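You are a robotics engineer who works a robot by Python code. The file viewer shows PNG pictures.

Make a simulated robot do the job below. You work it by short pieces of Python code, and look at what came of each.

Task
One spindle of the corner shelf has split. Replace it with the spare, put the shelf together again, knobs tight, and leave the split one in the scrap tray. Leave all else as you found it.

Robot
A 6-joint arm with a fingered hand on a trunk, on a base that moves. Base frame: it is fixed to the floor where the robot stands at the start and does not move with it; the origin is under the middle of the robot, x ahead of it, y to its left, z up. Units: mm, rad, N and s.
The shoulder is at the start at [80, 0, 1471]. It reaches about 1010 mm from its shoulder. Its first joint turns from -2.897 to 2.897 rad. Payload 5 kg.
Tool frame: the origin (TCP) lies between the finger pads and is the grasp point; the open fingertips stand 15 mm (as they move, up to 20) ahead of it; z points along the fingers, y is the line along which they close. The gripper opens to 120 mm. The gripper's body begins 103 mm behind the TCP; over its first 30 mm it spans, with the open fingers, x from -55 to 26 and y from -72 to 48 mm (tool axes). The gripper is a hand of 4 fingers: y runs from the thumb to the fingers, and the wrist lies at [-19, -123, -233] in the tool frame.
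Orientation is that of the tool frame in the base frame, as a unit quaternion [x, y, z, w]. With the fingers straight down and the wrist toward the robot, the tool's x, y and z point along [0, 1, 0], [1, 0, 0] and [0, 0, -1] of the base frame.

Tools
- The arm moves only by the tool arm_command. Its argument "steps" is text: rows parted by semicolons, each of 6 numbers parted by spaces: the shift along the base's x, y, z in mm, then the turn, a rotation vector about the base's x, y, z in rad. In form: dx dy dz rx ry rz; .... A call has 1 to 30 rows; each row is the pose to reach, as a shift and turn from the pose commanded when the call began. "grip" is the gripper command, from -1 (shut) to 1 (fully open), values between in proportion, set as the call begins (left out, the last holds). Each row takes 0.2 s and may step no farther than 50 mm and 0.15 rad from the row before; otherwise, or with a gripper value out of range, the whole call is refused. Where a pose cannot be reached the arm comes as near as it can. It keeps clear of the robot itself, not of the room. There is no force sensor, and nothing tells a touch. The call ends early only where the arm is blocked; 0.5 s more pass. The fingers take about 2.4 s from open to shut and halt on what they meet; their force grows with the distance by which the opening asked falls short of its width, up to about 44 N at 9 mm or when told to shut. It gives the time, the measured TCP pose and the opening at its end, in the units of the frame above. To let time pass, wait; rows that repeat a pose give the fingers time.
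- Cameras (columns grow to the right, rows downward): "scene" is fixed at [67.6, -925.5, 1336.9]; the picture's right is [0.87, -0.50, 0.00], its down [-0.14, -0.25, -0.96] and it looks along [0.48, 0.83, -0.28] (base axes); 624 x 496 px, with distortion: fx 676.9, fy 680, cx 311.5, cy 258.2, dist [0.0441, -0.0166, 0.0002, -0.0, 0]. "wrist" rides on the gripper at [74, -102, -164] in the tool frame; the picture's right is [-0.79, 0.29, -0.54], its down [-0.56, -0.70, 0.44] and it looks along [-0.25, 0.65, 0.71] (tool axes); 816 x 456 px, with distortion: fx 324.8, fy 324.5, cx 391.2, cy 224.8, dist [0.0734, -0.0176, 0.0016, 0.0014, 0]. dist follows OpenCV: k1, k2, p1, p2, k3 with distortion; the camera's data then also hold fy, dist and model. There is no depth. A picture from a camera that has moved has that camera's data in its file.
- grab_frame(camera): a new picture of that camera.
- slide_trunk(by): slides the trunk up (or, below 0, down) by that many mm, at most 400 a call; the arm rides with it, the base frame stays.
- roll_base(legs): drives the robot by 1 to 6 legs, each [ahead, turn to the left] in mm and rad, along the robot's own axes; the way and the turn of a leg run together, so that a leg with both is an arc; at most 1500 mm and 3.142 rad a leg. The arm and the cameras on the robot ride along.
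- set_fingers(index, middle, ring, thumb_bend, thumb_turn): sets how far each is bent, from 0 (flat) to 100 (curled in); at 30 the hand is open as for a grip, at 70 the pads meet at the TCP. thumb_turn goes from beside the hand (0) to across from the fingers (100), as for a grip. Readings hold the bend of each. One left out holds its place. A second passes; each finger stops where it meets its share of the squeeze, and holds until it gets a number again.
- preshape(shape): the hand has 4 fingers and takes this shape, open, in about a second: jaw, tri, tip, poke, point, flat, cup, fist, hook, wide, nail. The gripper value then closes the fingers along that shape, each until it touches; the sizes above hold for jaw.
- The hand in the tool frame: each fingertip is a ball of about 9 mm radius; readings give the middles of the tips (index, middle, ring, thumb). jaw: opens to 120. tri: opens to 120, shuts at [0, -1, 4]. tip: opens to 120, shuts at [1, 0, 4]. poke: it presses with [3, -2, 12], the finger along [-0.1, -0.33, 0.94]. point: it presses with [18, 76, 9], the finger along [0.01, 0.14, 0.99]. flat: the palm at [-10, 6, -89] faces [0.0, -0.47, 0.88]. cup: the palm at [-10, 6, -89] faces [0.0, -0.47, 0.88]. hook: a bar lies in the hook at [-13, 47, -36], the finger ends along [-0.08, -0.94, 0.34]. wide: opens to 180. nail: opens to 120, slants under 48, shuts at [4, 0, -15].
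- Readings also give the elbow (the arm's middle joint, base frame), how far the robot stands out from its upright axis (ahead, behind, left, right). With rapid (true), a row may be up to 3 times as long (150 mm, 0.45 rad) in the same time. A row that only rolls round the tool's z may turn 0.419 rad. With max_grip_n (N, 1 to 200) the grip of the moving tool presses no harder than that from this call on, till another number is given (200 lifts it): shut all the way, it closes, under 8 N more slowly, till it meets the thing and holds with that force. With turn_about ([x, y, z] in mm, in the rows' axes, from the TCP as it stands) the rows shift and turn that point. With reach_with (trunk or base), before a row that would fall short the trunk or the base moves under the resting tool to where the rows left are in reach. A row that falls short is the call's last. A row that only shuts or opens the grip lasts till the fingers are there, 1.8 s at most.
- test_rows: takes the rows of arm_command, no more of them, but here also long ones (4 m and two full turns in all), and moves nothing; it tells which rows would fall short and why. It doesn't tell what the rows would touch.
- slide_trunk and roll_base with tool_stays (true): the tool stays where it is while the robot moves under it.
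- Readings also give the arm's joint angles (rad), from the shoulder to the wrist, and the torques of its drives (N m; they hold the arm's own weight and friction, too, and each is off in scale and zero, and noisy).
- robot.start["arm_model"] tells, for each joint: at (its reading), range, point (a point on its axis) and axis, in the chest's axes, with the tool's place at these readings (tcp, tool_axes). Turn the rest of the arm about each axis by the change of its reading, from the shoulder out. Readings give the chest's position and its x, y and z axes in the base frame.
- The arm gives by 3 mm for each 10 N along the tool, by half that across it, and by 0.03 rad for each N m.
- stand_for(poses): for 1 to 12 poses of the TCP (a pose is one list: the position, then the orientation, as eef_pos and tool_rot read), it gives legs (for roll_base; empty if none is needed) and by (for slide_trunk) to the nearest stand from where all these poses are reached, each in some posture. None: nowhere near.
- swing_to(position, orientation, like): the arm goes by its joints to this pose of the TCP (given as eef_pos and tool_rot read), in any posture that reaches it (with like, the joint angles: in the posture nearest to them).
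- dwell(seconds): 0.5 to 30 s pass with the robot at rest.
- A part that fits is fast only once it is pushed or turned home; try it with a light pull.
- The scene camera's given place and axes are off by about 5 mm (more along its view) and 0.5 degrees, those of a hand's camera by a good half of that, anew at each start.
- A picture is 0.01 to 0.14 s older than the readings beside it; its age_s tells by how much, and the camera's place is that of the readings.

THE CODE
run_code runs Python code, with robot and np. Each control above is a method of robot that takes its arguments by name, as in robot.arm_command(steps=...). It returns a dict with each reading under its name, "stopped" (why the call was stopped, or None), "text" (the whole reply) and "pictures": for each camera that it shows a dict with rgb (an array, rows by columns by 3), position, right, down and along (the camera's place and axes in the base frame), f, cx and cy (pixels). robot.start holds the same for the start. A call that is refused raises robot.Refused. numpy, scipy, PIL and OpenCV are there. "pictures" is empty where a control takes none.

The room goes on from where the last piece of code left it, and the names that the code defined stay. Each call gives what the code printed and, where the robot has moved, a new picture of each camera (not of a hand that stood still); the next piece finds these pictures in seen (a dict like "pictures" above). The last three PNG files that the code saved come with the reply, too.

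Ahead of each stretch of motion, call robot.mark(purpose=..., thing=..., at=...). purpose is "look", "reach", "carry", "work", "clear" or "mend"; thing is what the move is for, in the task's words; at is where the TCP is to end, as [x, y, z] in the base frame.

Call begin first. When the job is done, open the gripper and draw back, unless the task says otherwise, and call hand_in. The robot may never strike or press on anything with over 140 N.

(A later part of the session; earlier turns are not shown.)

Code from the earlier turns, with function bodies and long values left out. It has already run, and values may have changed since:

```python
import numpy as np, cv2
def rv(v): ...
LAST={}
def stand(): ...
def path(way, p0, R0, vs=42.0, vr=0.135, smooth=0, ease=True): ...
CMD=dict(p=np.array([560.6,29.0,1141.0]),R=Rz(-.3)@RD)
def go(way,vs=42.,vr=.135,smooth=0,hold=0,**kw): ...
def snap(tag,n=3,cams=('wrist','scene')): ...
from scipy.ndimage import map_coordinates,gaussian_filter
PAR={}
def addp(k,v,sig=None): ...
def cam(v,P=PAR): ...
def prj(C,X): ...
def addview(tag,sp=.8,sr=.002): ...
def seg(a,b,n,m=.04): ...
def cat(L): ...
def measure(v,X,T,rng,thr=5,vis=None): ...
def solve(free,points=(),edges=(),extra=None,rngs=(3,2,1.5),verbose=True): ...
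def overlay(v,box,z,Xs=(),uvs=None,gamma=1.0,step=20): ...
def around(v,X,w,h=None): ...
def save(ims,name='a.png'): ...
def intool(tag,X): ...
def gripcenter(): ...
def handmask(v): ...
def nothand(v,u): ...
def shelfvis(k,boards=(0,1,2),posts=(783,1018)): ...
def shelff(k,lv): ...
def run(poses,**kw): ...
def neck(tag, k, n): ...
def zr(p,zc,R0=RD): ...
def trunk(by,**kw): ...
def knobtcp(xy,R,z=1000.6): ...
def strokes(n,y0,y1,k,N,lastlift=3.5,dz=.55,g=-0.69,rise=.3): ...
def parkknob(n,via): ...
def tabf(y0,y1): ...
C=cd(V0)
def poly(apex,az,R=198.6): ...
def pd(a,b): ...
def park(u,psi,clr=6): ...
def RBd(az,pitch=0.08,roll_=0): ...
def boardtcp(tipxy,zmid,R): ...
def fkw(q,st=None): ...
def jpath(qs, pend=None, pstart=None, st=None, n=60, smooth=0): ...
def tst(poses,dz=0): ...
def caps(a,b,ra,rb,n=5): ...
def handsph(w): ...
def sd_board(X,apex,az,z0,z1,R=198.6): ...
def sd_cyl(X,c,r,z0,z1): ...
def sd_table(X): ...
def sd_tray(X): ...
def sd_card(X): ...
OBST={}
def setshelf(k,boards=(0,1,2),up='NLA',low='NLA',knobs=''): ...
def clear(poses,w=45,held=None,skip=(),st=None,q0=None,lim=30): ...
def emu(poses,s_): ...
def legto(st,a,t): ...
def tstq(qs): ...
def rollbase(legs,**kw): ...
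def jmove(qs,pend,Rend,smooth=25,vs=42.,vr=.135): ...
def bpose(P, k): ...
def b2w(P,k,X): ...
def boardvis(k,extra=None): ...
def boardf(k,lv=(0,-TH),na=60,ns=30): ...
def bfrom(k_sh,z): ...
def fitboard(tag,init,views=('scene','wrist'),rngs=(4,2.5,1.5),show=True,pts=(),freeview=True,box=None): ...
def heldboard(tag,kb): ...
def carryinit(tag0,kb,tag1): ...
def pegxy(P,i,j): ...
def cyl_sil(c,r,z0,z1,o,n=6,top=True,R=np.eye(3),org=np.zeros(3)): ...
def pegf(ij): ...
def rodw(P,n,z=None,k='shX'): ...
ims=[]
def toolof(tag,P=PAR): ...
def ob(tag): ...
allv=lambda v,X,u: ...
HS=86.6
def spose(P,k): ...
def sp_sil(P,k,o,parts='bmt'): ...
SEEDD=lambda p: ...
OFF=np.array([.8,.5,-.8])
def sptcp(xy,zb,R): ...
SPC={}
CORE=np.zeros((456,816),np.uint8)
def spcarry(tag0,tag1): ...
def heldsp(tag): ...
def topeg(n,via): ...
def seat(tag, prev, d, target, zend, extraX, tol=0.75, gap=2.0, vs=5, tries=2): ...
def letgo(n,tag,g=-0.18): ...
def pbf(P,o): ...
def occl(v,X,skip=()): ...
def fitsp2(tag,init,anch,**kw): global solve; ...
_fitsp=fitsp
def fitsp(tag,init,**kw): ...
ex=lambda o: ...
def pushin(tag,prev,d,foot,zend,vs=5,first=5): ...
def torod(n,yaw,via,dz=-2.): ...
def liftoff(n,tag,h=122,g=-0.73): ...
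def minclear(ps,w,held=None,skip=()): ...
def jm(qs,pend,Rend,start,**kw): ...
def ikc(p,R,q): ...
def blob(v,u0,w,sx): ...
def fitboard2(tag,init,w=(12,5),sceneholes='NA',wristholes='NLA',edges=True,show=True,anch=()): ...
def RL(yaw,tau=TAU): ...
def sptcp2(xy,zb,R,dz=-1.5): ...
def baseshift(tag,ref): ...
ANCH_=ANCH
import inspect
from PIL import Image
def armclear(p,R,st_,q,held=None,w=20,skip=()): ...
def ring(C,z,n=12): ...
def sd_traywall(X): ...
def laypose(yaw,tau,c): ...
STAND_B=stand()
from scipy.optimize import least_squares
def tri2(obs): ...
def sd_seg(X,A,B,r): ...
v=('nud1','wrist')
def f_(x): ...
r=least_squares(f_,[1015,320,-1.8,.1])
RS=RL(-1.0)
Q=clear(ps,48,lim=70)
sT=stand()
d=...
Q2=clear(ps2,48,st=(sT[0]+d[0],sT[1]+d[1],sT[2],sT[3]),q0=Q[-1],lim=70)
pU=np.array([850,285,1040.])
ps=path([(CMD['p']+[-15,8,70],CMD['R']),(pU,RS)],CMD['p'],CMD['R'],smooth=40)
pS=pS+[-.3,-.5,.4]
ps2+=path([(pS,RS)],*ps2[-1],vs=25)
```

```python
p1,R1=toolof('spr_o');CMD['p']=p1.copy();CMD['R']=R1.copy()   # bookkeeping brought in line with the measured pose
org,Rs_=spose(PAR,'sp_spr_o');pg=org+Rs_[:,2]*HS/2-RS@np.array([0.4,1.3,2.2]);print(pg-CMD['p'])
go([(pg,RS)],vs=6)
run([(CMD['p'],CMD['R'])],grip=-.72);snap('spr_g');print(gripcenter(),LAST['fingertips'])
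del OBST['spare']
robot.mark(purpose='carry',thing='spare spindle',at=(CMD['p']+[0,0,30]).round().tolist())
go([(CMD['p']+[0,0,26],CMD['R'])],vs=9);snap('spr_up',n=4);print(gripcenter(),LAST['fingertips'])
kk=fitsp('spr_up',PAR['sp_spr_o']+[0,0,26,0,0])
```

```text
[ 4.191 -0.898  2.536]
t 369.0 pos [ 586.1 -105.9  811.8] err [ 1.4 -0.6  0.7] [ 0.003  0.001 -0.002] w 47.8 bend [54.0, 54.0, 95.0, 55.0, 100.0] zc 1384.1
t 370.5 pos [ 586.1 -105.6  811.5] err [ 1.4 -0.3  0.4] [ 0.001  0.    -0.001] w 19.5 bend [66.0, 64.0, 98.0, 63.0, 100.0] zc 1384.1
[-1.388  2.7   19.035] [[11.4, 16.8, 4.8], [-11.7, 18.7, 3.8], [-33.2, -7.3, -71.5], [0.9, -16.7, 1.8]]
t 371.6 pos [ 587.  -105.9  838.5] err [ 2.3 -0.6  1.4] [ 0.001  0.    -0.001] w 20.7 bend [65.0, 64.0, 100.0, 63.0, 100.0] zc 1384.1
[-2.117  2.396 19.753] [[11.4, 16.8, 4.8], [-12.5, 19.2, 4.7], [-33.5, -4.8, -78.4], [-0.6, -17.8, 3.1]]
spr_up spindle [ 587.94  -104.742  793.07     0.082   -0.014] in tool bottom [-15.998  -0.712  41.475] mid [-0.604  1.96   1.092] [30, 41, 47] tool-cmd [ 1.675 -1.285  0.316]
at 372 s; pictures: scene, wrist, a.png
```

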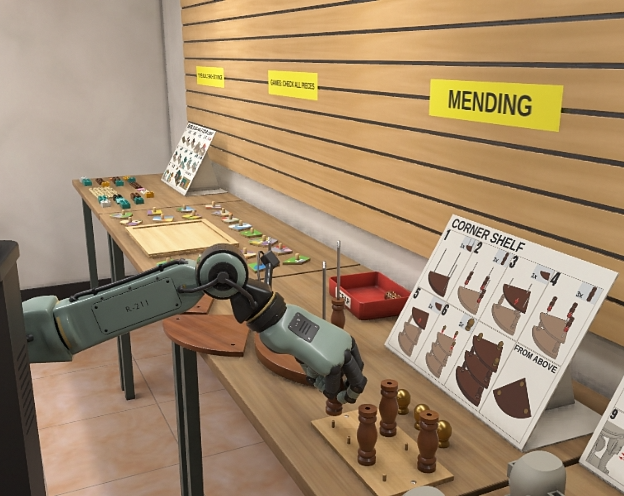

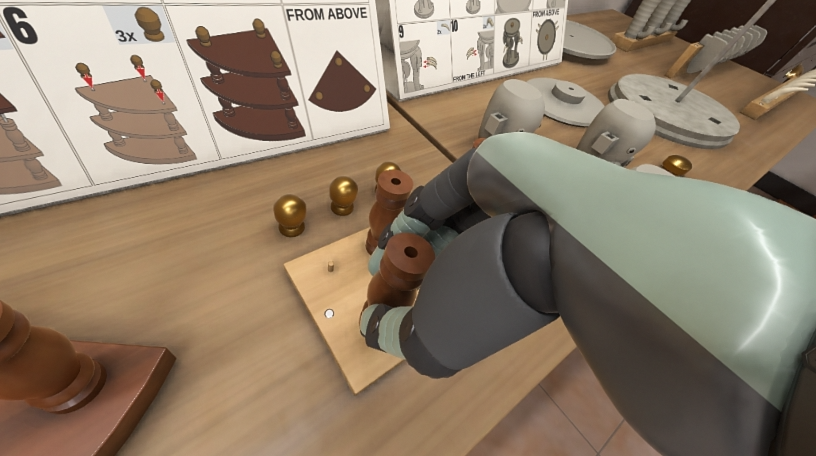

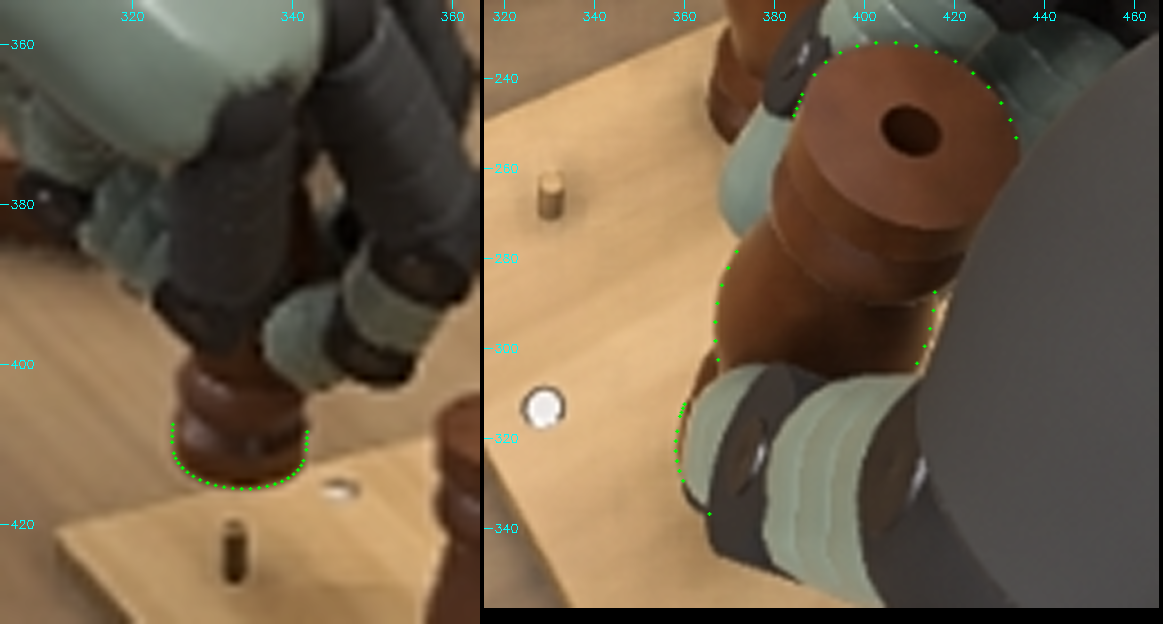

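```python
def sp_in_tool(tag):
    org,Rs_=spose(PAR,'sp_'+tag);return intool(tag,org),toolof(tag)[1].T@Rs_[:,2]
def plumb(R,ax):
    a=R@ax;w=np.cross(a,[0,0,1]);s=np.linalg.norm(w);return rv(w/s*np.arcsin(s))@R if s>1e-9 else R
b,ax=sp_in_tool('spr_up');R=plumb(RL(-.7),ax);tipL=np.r_[rodw(PAR,'L')[:2],989.3]
p=tipL+[0,0,8]-R@b-[.8,-.5,0];Hs=heldsp('spr_up')
ps=path([(CMD['p']+[-3,5,80],CMD['R']),(np.array([590,30,1040.]),RL(-.9)),(p+[-25,-70,30],R),(p+[0,0,22],R),(p,R)],CMD['p'],CMD['R'],smooth=40)
Q=clear(ps,20,held=Hs,lim=50);assert minclear(ps,20,Hs)>4
robot.mark(purpose='carry',thing='spare spindle',at=(p-[0,0,216]).round().tolist())
run(ps);snap('spr_ov',n=4);print(gripcenter(),LAST['fingertips'])
ANCH2=[]
def rodX(n): return lambda o:np.c_[np.tile(rodw(PAR,n)[:2],(5,1)),np.linspace(970,989.3,5)]
kk=fitsp('spr_ov',spcarry('spr_up','spr_ov'),extraX=rodX('L'));print(tipL-PAR[kk][:3])
```

```text
rows 13 bad 0 margin [1.26 1.12 0.23 2.36 0.17 1.99] min|q6| 1.19 maxdq 0.13
{'pegL': (35, 0, [-36, 35, -42]), 'pegN': (36, 0, [11, 32, -9]), 'sh_rodL': (7, 12, [-11, 0, 29])}
t 374.7 pos [ 657.4  250.7 1044.4] err [2.8 0.4 2.7] [-0.001  0.004 -0.003] w 19.9 bend [66.0, 64.0, 100.0, 63.0, 100.0] zc 1384.2
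[-1.808  0.811 19.228] [[10.6, 15.5, 3.7], [-11.7, 17.3, 4.3], [-33.5, -4.8, -78.4], [-1.0, -18.9, 2.9]]
spr_ov spindle [ 660.807  249.078 1000.313   -0.003   -0.056] in tool bottom [-14.939   0.985  41.649] mid [-0.972  1.672  0.669] [33, 32] tool-cmd [2.875 0.542 2.699]
[ -3.935  -0.715 -11.013]
at 375 s; pictures: scene, wrist, a.png
```

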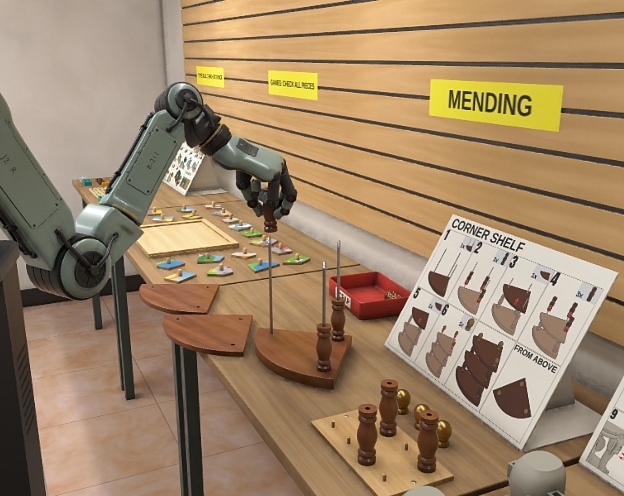

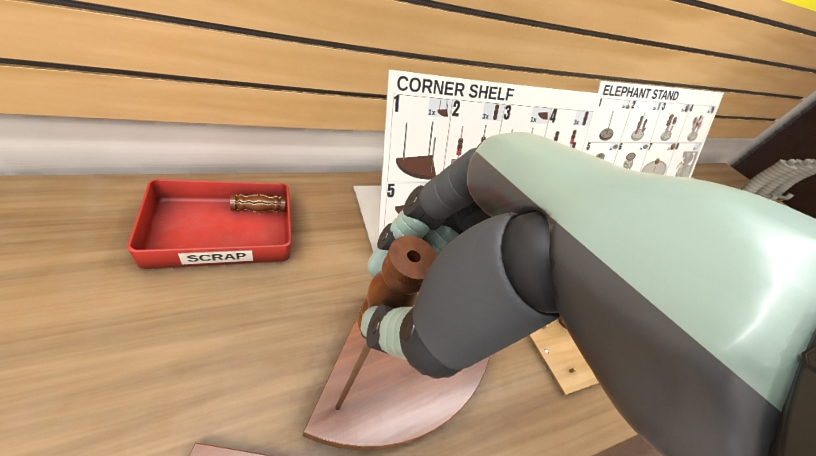

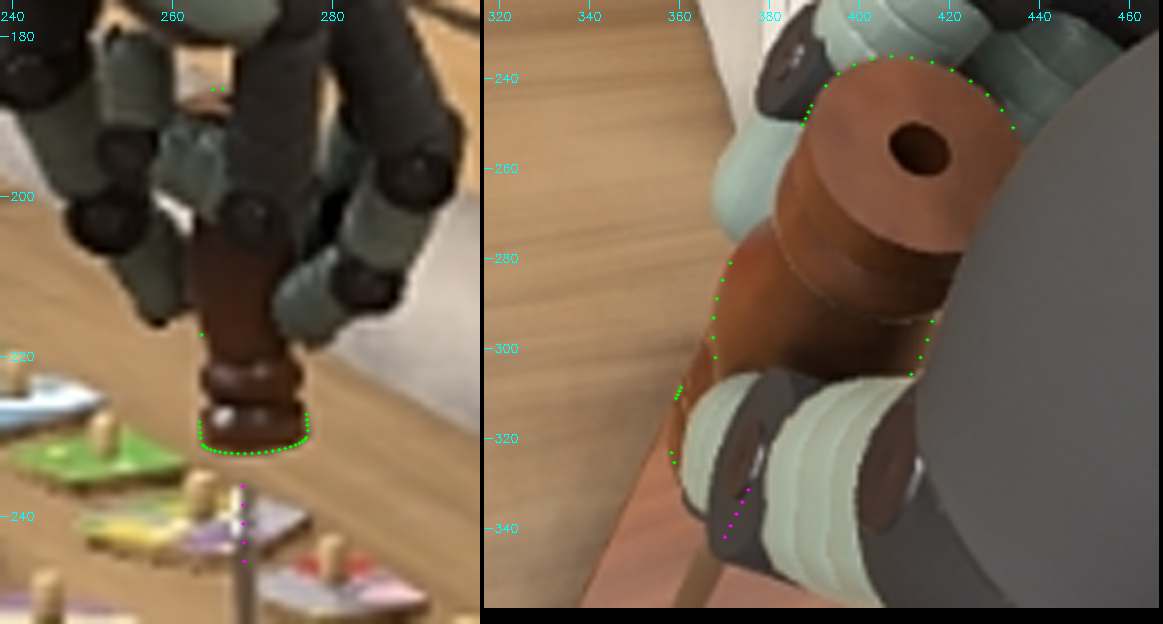

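```python
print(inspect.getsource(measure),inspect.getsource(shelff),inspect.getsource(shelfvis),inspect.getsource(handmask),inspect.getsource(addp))
for t in ('sp_o','sp_l1','sp_up'): print(t,PAR['sp_'+t],PAR.get('v_'+t))
print(rodw(PAR,'L'))
```

```text
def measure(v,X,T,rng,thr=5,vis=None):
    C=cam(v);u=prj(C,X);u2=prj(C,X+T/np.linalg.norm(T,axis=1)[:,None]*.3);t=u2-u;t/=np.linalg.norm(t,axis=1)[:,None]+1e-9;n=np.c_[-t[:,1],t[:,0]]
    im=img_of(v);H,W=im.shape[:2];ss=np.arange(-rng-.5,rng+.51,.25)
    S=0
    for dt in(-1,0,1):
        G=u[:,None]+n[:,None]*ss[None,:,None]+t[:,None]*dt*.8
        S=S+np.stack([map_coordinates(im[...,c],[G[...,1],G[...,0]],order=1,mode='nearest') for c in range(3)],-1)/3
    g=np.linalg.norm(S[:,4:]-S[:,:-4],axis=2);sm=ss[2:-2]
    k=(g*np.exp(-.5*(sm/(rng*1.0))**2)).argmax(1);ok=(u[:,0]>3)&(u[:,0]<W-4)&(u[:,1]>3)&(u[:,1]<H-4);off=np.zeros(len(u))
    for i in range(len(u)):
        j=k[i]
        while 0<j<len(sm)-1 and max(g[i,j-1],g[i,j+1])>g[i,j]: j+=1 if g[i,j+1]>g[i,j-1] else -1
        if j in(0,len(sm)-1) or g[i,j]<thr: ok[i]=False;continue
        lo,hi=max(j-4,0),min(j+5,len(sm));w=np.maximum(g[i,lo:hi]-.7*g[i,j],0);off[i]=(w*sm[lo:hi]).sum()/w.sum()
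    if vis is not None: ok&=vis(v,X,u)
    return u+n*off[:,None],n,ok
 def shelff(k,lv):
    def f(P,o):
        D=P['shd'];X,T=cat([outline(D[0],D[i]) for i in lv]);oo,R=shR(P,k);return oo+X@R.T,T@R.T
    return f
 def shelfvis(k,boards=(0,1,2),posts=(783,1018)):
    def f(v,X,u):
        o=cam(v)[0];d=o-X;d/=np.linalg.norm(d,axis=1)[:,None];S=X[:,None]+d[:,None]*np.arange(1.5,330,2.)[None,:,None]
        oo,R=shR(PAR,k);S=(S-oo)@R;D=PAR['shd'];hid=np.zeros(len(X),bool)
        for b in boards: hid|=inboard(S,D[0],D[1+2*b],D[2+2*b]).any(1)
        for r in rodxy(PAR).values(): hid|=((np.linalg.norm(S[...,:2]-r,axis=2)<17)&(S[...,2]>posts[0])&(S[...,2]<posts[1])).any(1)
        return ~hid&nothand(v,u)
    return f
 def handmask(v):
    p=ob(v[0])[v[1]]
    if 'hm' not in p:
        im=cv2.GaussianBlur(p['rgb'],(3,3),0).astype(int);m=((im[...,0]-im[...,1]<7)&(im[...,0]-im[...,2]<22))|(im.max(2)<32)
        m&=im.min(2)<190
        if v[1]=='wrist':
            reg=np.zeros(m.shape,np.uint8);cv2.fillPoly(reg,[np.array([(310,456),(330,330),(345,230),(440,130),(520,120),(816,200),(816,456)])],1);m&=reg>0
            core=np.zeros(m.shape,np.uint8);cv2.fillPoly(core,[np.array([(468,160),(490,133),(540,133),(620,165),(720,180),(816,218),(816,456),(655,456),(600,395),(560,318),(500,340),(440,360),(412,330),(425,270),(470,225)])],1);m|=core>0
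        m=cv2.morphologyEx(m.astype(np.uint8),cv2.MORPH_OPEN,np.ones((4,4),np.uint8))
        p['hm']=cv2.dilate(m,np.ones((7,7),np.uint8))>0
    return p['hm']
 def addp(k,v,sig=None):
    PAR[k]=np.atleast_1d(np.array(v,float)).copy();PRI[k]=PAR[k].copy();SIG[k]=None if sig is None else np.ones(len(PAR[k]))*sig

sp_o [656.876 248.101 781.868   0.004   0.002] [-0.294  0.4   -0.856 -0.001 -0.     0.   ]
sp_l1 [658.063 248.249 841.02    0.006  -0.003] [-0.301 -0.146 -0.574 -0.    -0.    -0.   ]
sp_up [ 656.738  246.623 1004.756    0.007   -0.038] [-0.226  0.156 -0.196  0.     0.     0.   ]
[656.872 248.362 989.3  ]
at 375 s; pictures: none, as the robot has not moved
```

```python
def circ_(r,z,t): return np.c_[r*np.cos(t),r*np.sin(t),np.full(len(t),z)],np.c_[-np.sin(t),np.cos(t),0*t]
def bore(k):
    def f(P,o):
        org,R=spose(P,k);X,T=circ_(P['bore'][0],HS,np.linspace(0,2*np.pi,16,endpoint=False));return org+X@R.T,T@R.T
    return f
def toprim(k):
    def f(P,o):
        org,R=spose(P,k);ol=(o-org)@R;a=np.arctan2(ol[1],ol[0]);X,T=circ_(P['spd'][0]-.3,HS,a+np.linspace(-1.1,1.1,12));return org+X@R.T,T@R.T
    return f
def rodsil(n,z0,z1,m=12):
    def f(P,o):
        c=rodw(P,n)[:2];d=o[:2]-c;d/=np.linalg.norm(d);e=np.array([-d[1],d[0]])*3.0
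        return cat([seg(np.r_[c+s*e,z0],np.r_[c+s*e,z1],m) for s in(1,-1)])
    return f
addp('bore',[3.5],[.3])
def fit3(tag,init,n,boards=(0,),posts=(783,869),sig=(3,3,3,.04,.04),rngs=(3,2,1.2),show='a.png',usebore=True,rodz=None,parts='bmt'):
    k='sp_'+tag;addp(k,init,list(sig));addview(tag,1.0,.003);vw=(tag,'wrist');vs_=(tag,'scene')
    def vs(v,X,u):
        ok=nothand(v,u);org,R=spose(PAR,k);Xl=(X-org)@R
        if v[1]=='wrist':
            ui=np.clip(u.round().astype(int),0,[815,455]);Xin=org+(Xl*[.8,.8,1])@R.T;uin=np.clip(prj(cam(v),Xin).round().astype(int),0,[815,455]);im=ob(v[0])['wrist']['rgb'].astype(int);c=im[uin[:,1],uin[:,0]]
            ok|=(Xl[:,2]>HS-8)&(CORE[ui[:,1],ui[:,0]]==0)&(c[:,0]-c[:,1]>15)
            o=cam(v)[0];d=o-X;d/=np.linalg.norm(d,axis=1)[:,None];S=((X[:,None]+d[:,None]*np.arange(3,120,1.5)[None,:,None])-org)@R
            rr=np.where(np.abs(S[...,2]-HS/2)<17,PAR['spd'][1]-(S[...,2]-HS/2)**2/(2*PAR['spd'][2]),np.where(np.abs(S[...,2]-HS/2)>26,12.8,10));ok&=~((np.hypot(S[...,0],S[...,1])<rr-.15)&(S[...,2]>0)&(S[...,2]<HS)).any(1)
        return ok
    def notsp(v,X,u):
        org,R=spose(PAR,k);o=cam(v)[0];d=o-X;d/=np.linalg.norm(d,axis=1)[:,None];S=((X[:,None]+d[:,None]*np.arange(1,330,2.)[None,:,None])-org)@R
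        return nothand(v,u)&~((np.hypot(S[...,0],S[...,1])<16.5)&(S[...,2]>-2)&(S[...,2]<HS+2)).any(1)
    sv=shelfvis('shX',boards,posts);zb=PAR['shd'][2+2*boards[-1]]
    E=[dict(v=(tag,c),f=lambda P,o:sp_sil(P,k,o,parts),vis=vs,s=.5 if c=='scene' else .8,thr=4,k=1 if c=='scene' else 2) for c in('scene','wrist')]
    E+=[dict(v=vw,f=toprim(k),vis=lambda v,X,u:CORE[np.clip(u[:,1].astype(int),0,455),np.clip(u[:,0].astype(int),0,815)]==0,s=.8,thr=4,k=1.5)]
    if usebore: E+=[dict(v=vw,f=bore(k),s=.7,thr=8,k=1.5)]
    E+=[dict(v=vw,f=shelff('shX',[2+2*boards[-1]]),vis=lambda v,X,u:sv(v,X,u)&notsp(v,X,u),s=1.0,thr=4,k=1.5)]
    E+=[dict(v=vw,f=rodsil(n,zb+4,rodz or 985),vis=notsp,s=.6,thr=4,k=1.2)]
    M=solve([k,'v_'+tag],(),E,rngs=rngs,verbose=False)
    org,R=spose(PAR,k);print(tag,'spindle',PAR[k],'in tool foot',intool(tag,org),[int(m[2].sum()) for m in M],'v',PAR['v_'+tag],'tool-cmd',toolof(tag)[0]-ob(tag)['cmd'][0])
    if show:
        Xs=[e['f'](PAR,cam(e['v'])[0])[0][m[2]] for e,m in zip(E,M)]
        save([overlay(vs_,around(vs_,org+R[:,2]*20,60,84),9,[Xs[0],rodX(n)(0)]),overlay(vw,(290,220,450,456),3.2,[np.vstack(Xs[1:-2]),Xs[-2],Xs[-1]])],show)
    return k
old={t:PAR['sp_'+t].copy() for t in('sp_l1','sp_up','spr_ov')}
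fit3('sp_l1',old['sp_l1'],'L',usebore=False,show='b.png');fit3('sp_up',old['sp_up'],'L',show='c.png');kk=fit3('spr_ov',old['spr_ov'],'L');print(tipL-PAR[kk][:3])
```

```text
sp_l1 spindle [657.984 247.403 841.33   -0.012  -0.024] in tool foot [-16.869   3.225  41.068] [34, 32, 10, 38, 4] v [-0.897 -0.327 -1.539  0.    -0.    -0.003] tool-cmd [ 0.087  1.559 -1.918]
sp_up spindle [ 656.734  246.491 1004.832    0.002   -0.046] in tool foot [-15.715   3.708  41.077] [31, 34, 10, 16, 47, 21] v [-0.621  0.214 -0.341 -0.001 -0.    -0.003] tool-cmd [-2.272  0.146 -1.879]
spr_ov spindle [ 660.9    248.511 1000.567   -0.014   -0.069] in tool foot [-14.714   1.483  41.128] [32, 32, 9, 16, 50, 22] v [-0.183 -0.186 -0.074 -0.001 -0.001 -0.002] tool-cmd [2.557 0.32  2.351]
[ -4.029  -0.149 -11.267]
at 375 s; pictures: b.png, c.png, a.png
```

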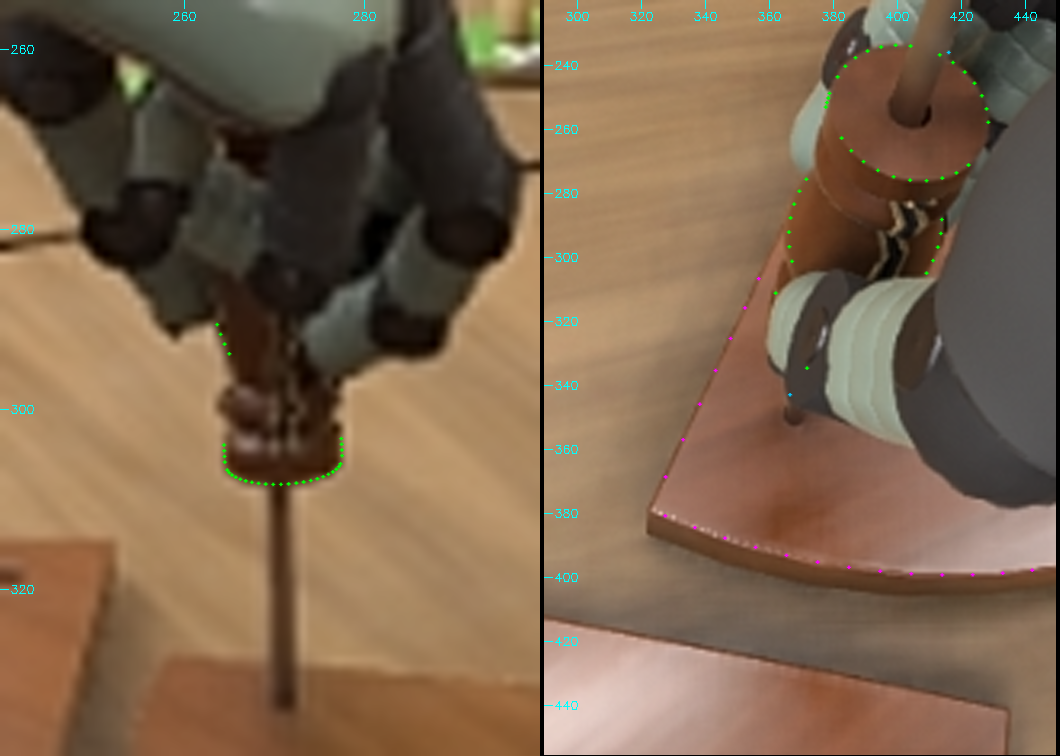

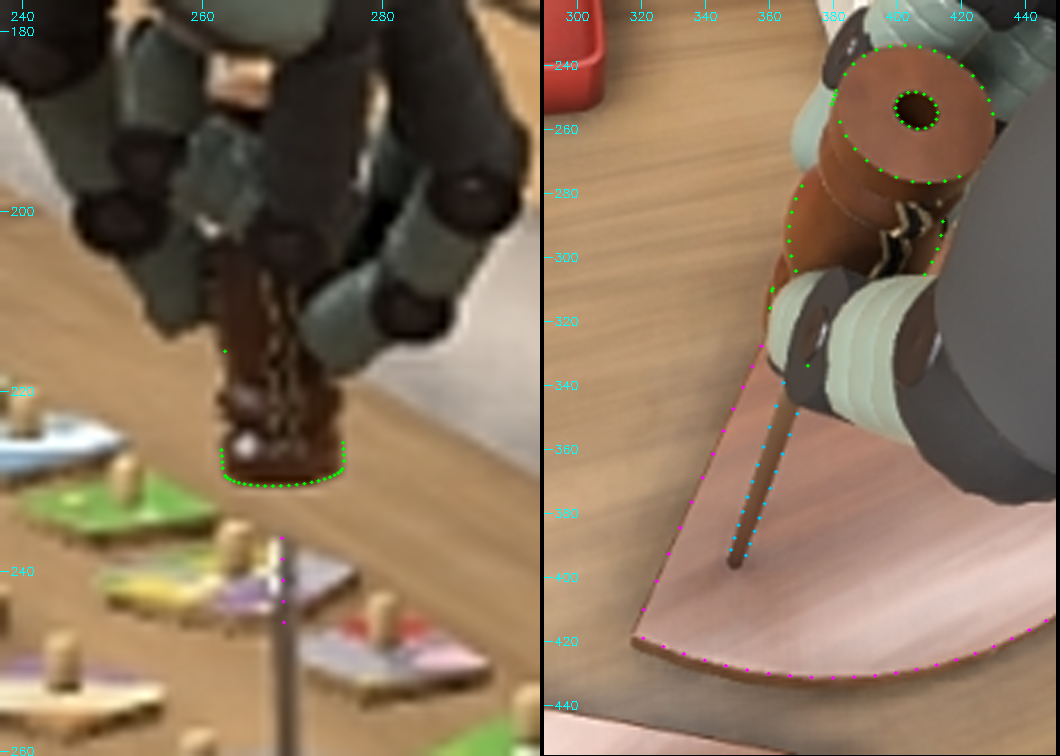

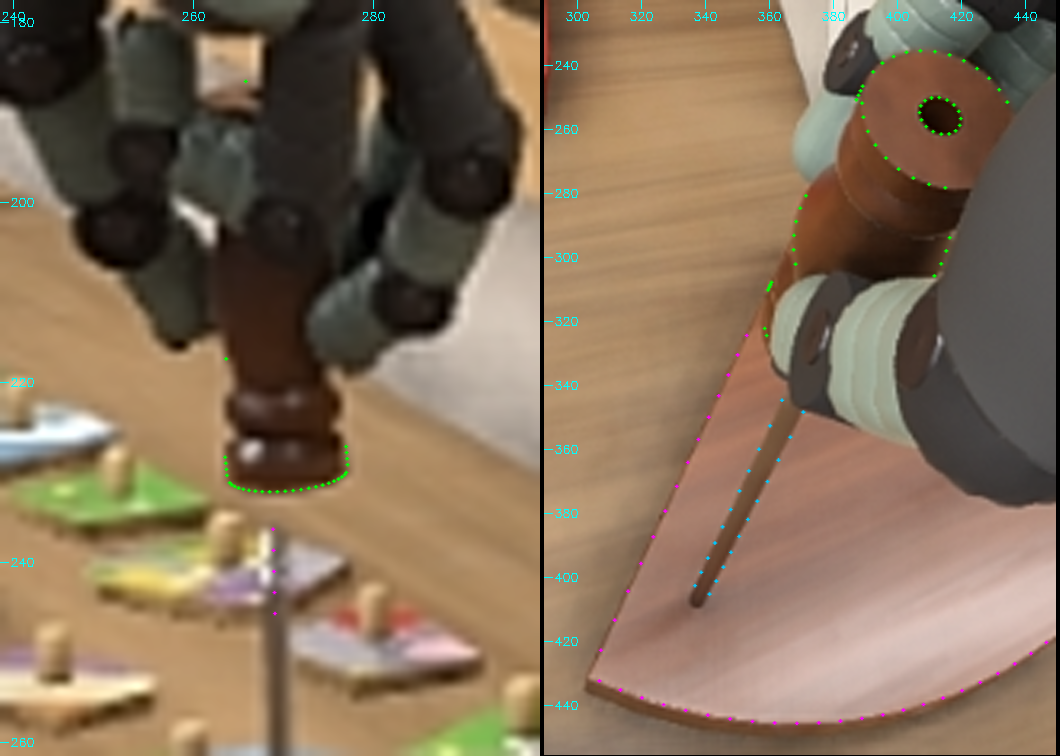

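```python
import matplotlib;matplotlib.use('Agg');import matplotlib.pyplot as plt
ims=np.mean([ob(t)['scene']['rgb'].astype(float) for t in('spr_ov','sp_up2','sp_up')],0)
C=cam(('spr_ov','scene'));fig,axs=plt.subplots(3,4,figsize=(16,10))
ss=np.linspace(-9,9,73)
for i,n in enumerate('LNA'):
    c=rodw(PAR,n)[:2];d=c-C[0][:2];d/=np.linalg.norm(d);e=np.array([d[1],-d[0]]);print(n,e)
    for j,(z0,z1) in enumerate([(800,860) if n=='L' else (880,900),(905,930),(935,965),(972,985)]):
        P_=0
        for z in np.linspace(z0,z1,15):
            u=prj(C,np.c_[c+ss[:,None]*e,np.full(len(ss),z)]);P_=P_+np.stack([map_coordinates(ims[...,ch],[u[:,1],u[:,0]],order=3) for ch in range(3)],1)/15
        for ch,col in enumerate('rgb'): axs[i,j].plot(ss,P_[:,ch],col)
        axs[i,j].plot(ss,2*(P_[:,0]-P_[:,2]),'k');axs[i,j].grid();axs[i,j].set_title('%s %d-%d'%(n,z0,z1));axs[i,j].set_xticks(range(-9,10,1))
plt.tight_layout();plt.savefig('a.png',dpi=90);plt.close()
```

```text
Traceback (most recent call last):
  File "code113", line 1, in <module>
    import matplotlib;matplotlib.use('Agg');import matplotlib.pyplot as plt
    ^^^^^^^^^^^^^^^^^
ModuleNotFoundError: No module named 'matplotlib'
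at 375 s; pictures: none, as the robot has not moved
```

```python
ims=np.mean([ob(t)['scene']['rgb'].astype(float) for t in('spr_ov','sp_up2','sp_up')],0)
C=cam(('spr_ov','scene'));ss=np.linspace(-9,9,73);rows=[]
for i,n in enumerate('LNA'):
    c=rodw(PAR,n)[:2];d=c-C[0][:2];d/=np.linalg.norm(d);e=np.array([d[1],-d[0]]);print(n,e);row=[]
    for j,(z0,z1) in enumerate([(800,860) if n=='L' else (880,900),(905,930),(935,965),(972,985)]):
        P_=0
        for z in np.linspace(z0,z1,15):
            u=prj(C,np.c_[c+ss[:,None]*e,np.full(len(ss),z)]);P_=P_+np.stack([map_coordinates(ims[...,ch],[u[:,1],u[:,0]],order=3) for ch in range(3)],1)/15
        im=np.full((280,380,3),255,np.uint8)
        for s in range(-9,10): cv2.line(im,(190+20*s,0),(190+20*s,280),(120,120,120) if s%3==0 else (225,225,225),1)
        for y,col in[(P_[:,0],(255,0,0)),(P_[:,1],(0,160,0)),(P_[:,2],(0,0,255)),(2*(P_[:,0]-P_[:,2]),(0,0,0))]:
            cv2.polylines(im,[np.c_[190+20*ss,270-y].round().astype(np.int32)],False,col,1,cv2.LINE_AA)
        ch=P_[:,0]-P_[:,2];bg=np.interp(ss,[-8,8],[ch[:8].mean(),ch[-8:].mean()]);w=np.maximum(bg-ch,0);w=np.maximum(w-.3*w.max(),0)
        cv2.putText(im,'%s %d-%d c=%.2f'%(n,z0,z1,(w*ss).sum()/w.sum()),(5,15),0,.5,(0,0,0),1);row.append(im)
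    rows.append(np.hstack(row))
Image.fromarray(np.vstack(rows)).save('a.png')
```

```text
L [ 0.894 -0.448]
N [ 0.853 -0.522]
A [ 0.841 -0.54 ]
at 375 s; pictures: a.png
```

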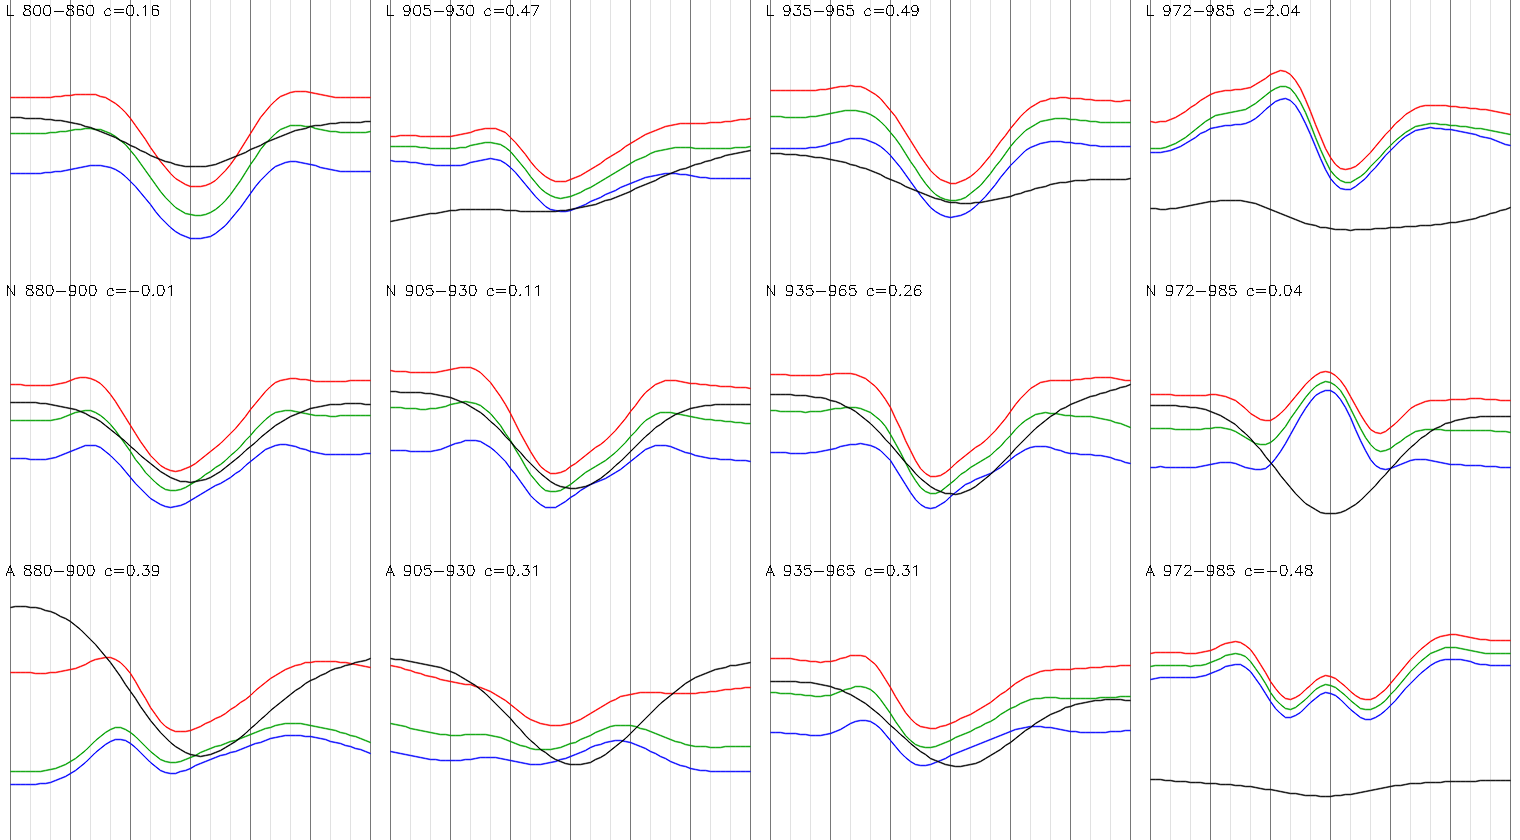

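```python
def footprof(tag,n,zs,plot=True):
    C=cam((tag,'scene'));im0=ob(tag)['scene']['rgb'].astype(float);c=rodw(PAR,n)[:2];d=c-C[0][:2];d/=np.linalg.norm(d);e=np.array([d[1],-d[0]]);ss=np.linspace(-24,24,193);P_=0
    for z in zs:
        u=prj(C,np.c_[c+ss[:,None]*e,np.full(len(ss),z)]);P_=P_+np.stack([map_coordinates(im0[...,ch],[u[:,1],u[:,0]],order=3) for ch in range(3)],1)/len(zs)
    y=P_[:,1];out=[]
    for sg in(-1,1):
        m=(ss*sg>7)&(ss*sg<21);g=np.gradient(y)*sg*m;j=g.argmax();w=np.maximum(g-.5*g[j],0)*(np.abs(ss-ss[j])<3);out.append((w*ss).sum()/w.sum())
    im=np.full((280,490,3),255,np.uint8)
    for s in range(-24,25,2): cv2.line(im,(245+10*s,0),(245+10*s,280),(120,120,120) if s%10==0 else (225,225,225),1)
    for ch,col in enumerate([(255,0,0),(0,160,0),(0,0,255)]): cv2.polylines(im,[np.c_[245+10*ss,270-P_[:,ch]].round().astype(np.int32)],False,col,1,cv2.LINE_AA)
    cv2.putText(im,'%s %.2f %.2f c=%.2f'%(tag,out[0],out[1],np.mean(out)),(5,15),0,.5,(0,0,0),1);return np.mean(out),im,e
L_=[footprof(t,'L',PAR['sp_'+t][2]+np.linspace(2,5.5,4)) for t in('sp_l1','sp_up','spr_ov')]
save([l[1] for l in L_]);print([(PAR['sp_'+t][:2]-rodw(PAR,'L')[:2])@L_[0][2] for t in('sp_l1','sp_up','spr_ov')])
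```

```text
[np.float64(1.4243988584591118), np.float64(0.7164798814399193), np.float64(3.5343636966117002)]
at 375 s; pictures: a.png
```

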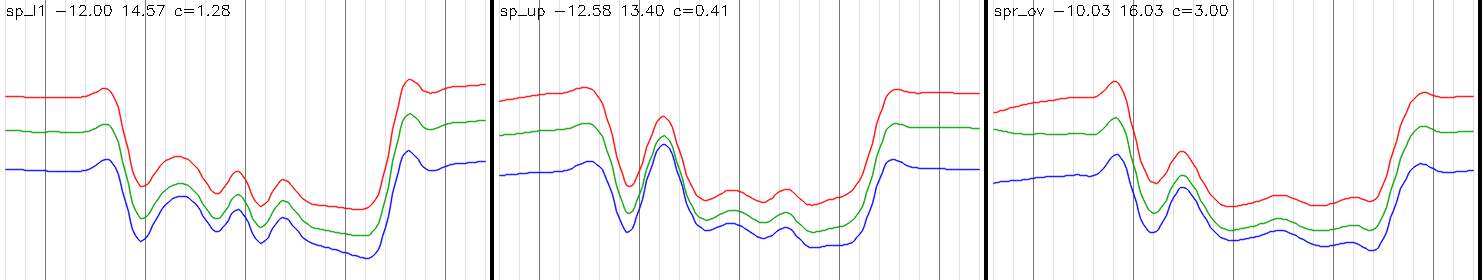

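```python
def footest(tag,n,prev=None,init=None,bias=(.25,-.3),**kw):
    k_=fit3(tag,spcarry(prev,tag) if init is None else init,n,**kw);f=PAR[k_][:3];c=rodw(PAR,n)[:2]
    lat,im,e=footprof(tag,n,f[2]+np.linspace(2,5.5,4));g=np.array([-e[1],e[0]]);l2=(f[:2]-c)@e;dep=(f[:2]-c)@g
    l=.65*lat+.35*(l2-.3)-bias[0];dp=dep-bias[1];d=np.r_[-(l*e+dp*g),989.3-f[2]]
    print('lateral direct %.2f fit %.2f depth %.2f -> move'%(lat,l2,dep),d);return d
b,ax=sp_in_tool('spr_ov');p1,R1=toolof('spr_ov');foot=p1+R1@b
R=RL(-.7,.37);Rt=R@CMD['R'].T@R1
target=foot+[-3.58,-.67,-8.3];p=CMD['p']+(target-Rt@b)-p1;print(p-CMD['p'],Rt@ax)
go([(p,R)],vs=5,vr=.04);snap('spr_c0',n=5)
d=footest('spr_c0','L','spr_ov')
```

```text
[-1.681 -2.592 -8.129] [-0.025 -0.03   0.999]
t 375.7 pos [ 656.   246.1 1033.8] err [ 3.1 -1.6  0.2] [-0.004 -0.004 -0.003] w 19.7 bend [65.0, 64.0, 100.0, 64.0, 100.0] zc 1384.1
spr_c0 spindle [656.305 245.09  990.369   0.007  -0.009] in tool foot [-16.11    1.457  40.655] [32, 34, 8, 16, 47, 20] v [-0.555  0.122  0.353 -0.    -0.    -0.002] tool-cmd [ 2.301 -1.306  0.507]
lateral direct 0.61 fit 0.96 depth -3.18 -> move [ 0.95   2.744 -1.069]
at 376 s; pictures: scene, wrist, a.png
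```

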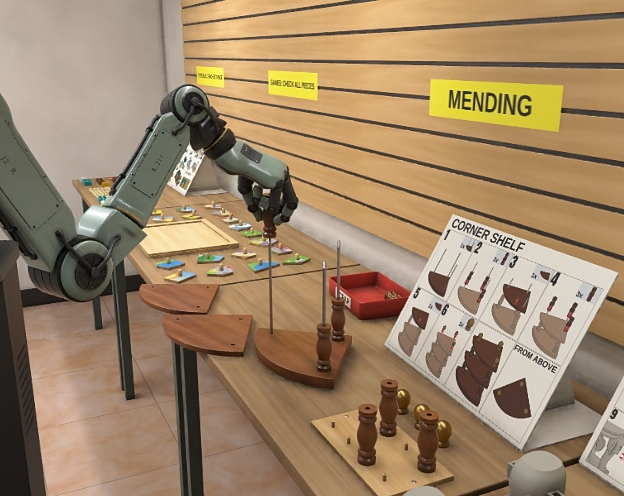

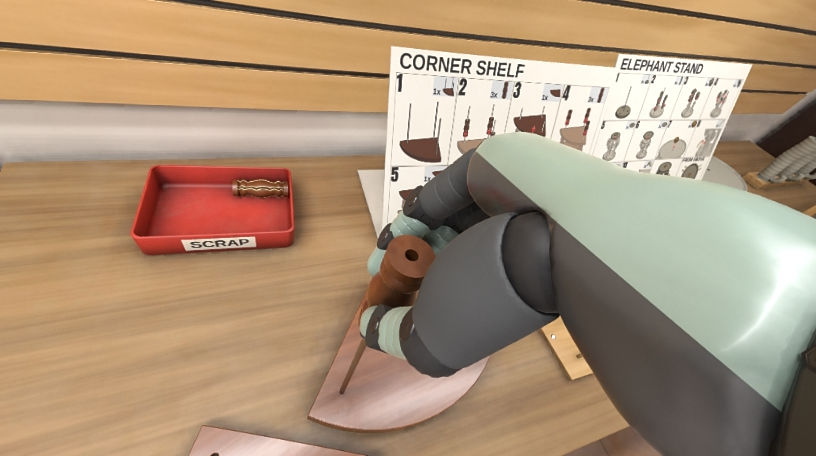

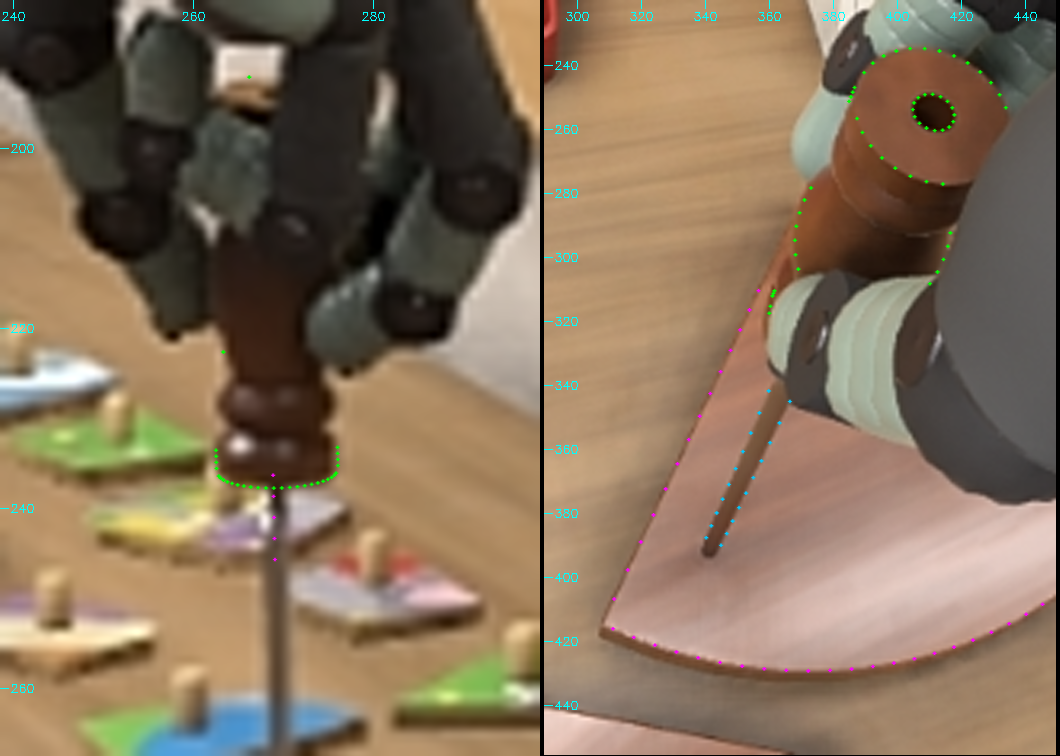

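```python
def wz(tag,k_=None):
    k_=k_ or 'sp_'+tag;vw=(tag,'wrist');org,R=spose(PAR,k_)
    return overlay(vw,(350,270,395,350),10,[sp_sil(PAR,k_,cam(vw)[0],'bm')[0],org+circ_(13.4,7,np.linspace(0,6.28,40))[0]@R.T,rodsil('L',900,989,24)(PAR,cam(vw)[0])[0]],gamma=.7,step=10)
save([wz('sp_l1'),wz('spr_ov'),wz('spr_c0')])
for t in('spr_g','spr_up','spr_ov','spr_c0'): print(t,ob(t)['r']['fingertips'],ob(t)['r']['joint torques'])
```

```text
spr_g [[11.4, 16.8, 4.8], [-11.7, 18.7, 3.8], [-33.2, -7.3, -71.5], [0.9, -16.7, 1.8]] [0.18, 15.77, 0.47, 9.03, -0.13, 1.87, -0.11]
spr_up [[11.4, 16.8, 4.8], [-12.5, 19.2, 4.7], [-33.5, -4.8, -78.4], [-0.6, -17.8, 3.1]] [0.4, 16.35, 0.42, 8.17, -0.1, 2.05, 0.0]
spr_ov [[10.6, 15.5, 3.7], [-11.7, 17.3, 4.3], [-33.5, -4.8, -78.4], [-1.0, -18.9, 2.9]] [0.62, 25.61, 0.17, 6.52, -0.49, 1.93, -0.15]
spr_c0 [[10.6, 17.3, 3.7], [-11.5, 18.4, 4.6], [-33.5, -4.8, -78.4], [0.1, -19.2, 3.0]] [-0.58, 26.32, 0.03, 7.24, -0.49, 1.89, -0.11]
at 376 s; pictures: a.png
```

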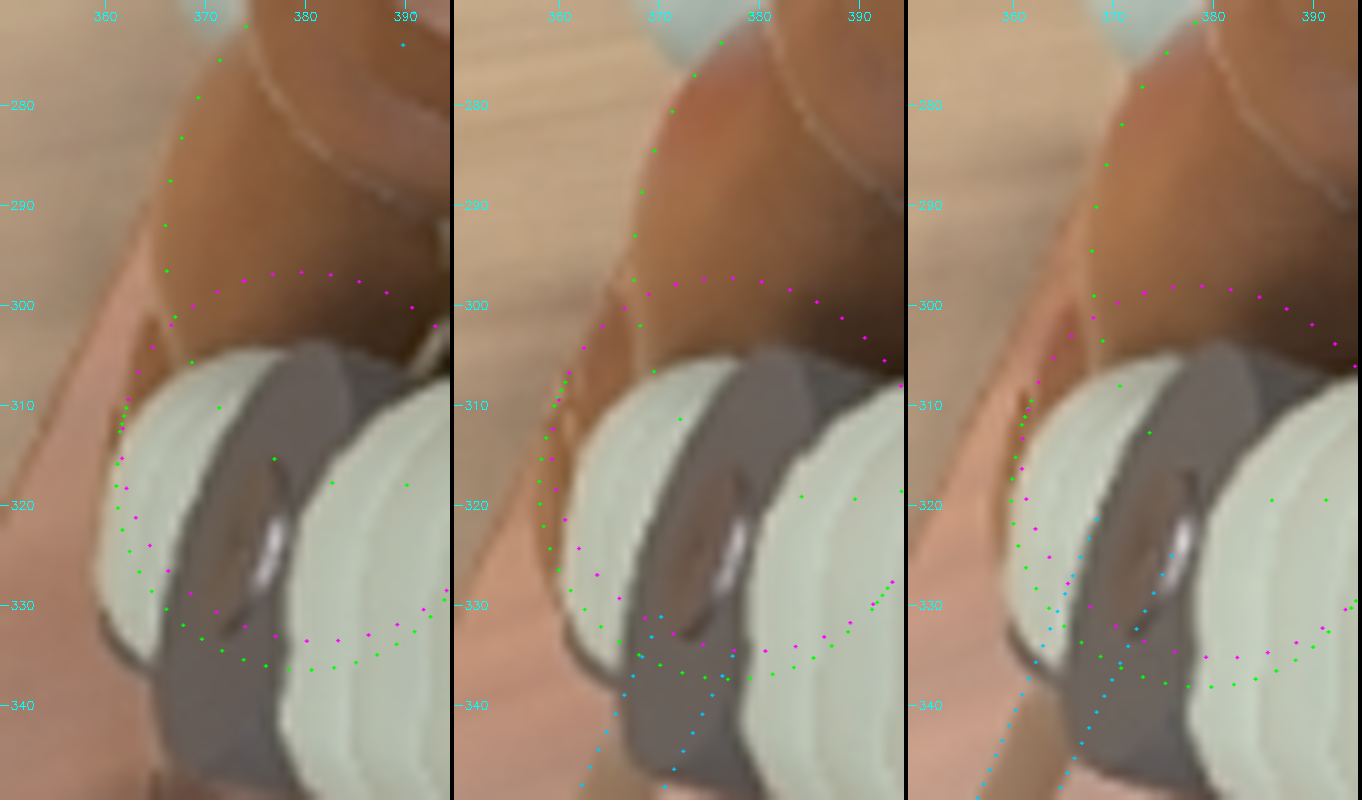

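```python
run([(CMD['p']+[.85,2.4,.5],CMD['R'])]);snap('spr_c1',n=5)
d=footest('spr_c1','L','spr_c0');save([wz('spr_c0'),wz('spr_c1')],'b.png')
```

```text
t 376.3 pos [ 656.5  249.5 1035.4] err [ 2.7 -0.6  1.3] [-0.005 -0.005 -0.003] w 19.9 bend [66.0, 64.0, 100.0, 64.0, 100.0] zc 1384.1
spr_c1 spindle [658.04  248.582 990.613   0.014  -0.026] in tool foot [-15.445   2.299  41.369] [32, 33, 9, 16, 46, 20] v [-0.842  0.273 -0.185 -0.002  0.    -0.002] tool-cmd [ 1.952 -0.272  0.669]
lateral direct 0.25 fit 0.95 depth 0.72 -> move [-0.579 -0.851 -1.313]
at 376 s; pictures: scene, wrist, a.png, b.png
```

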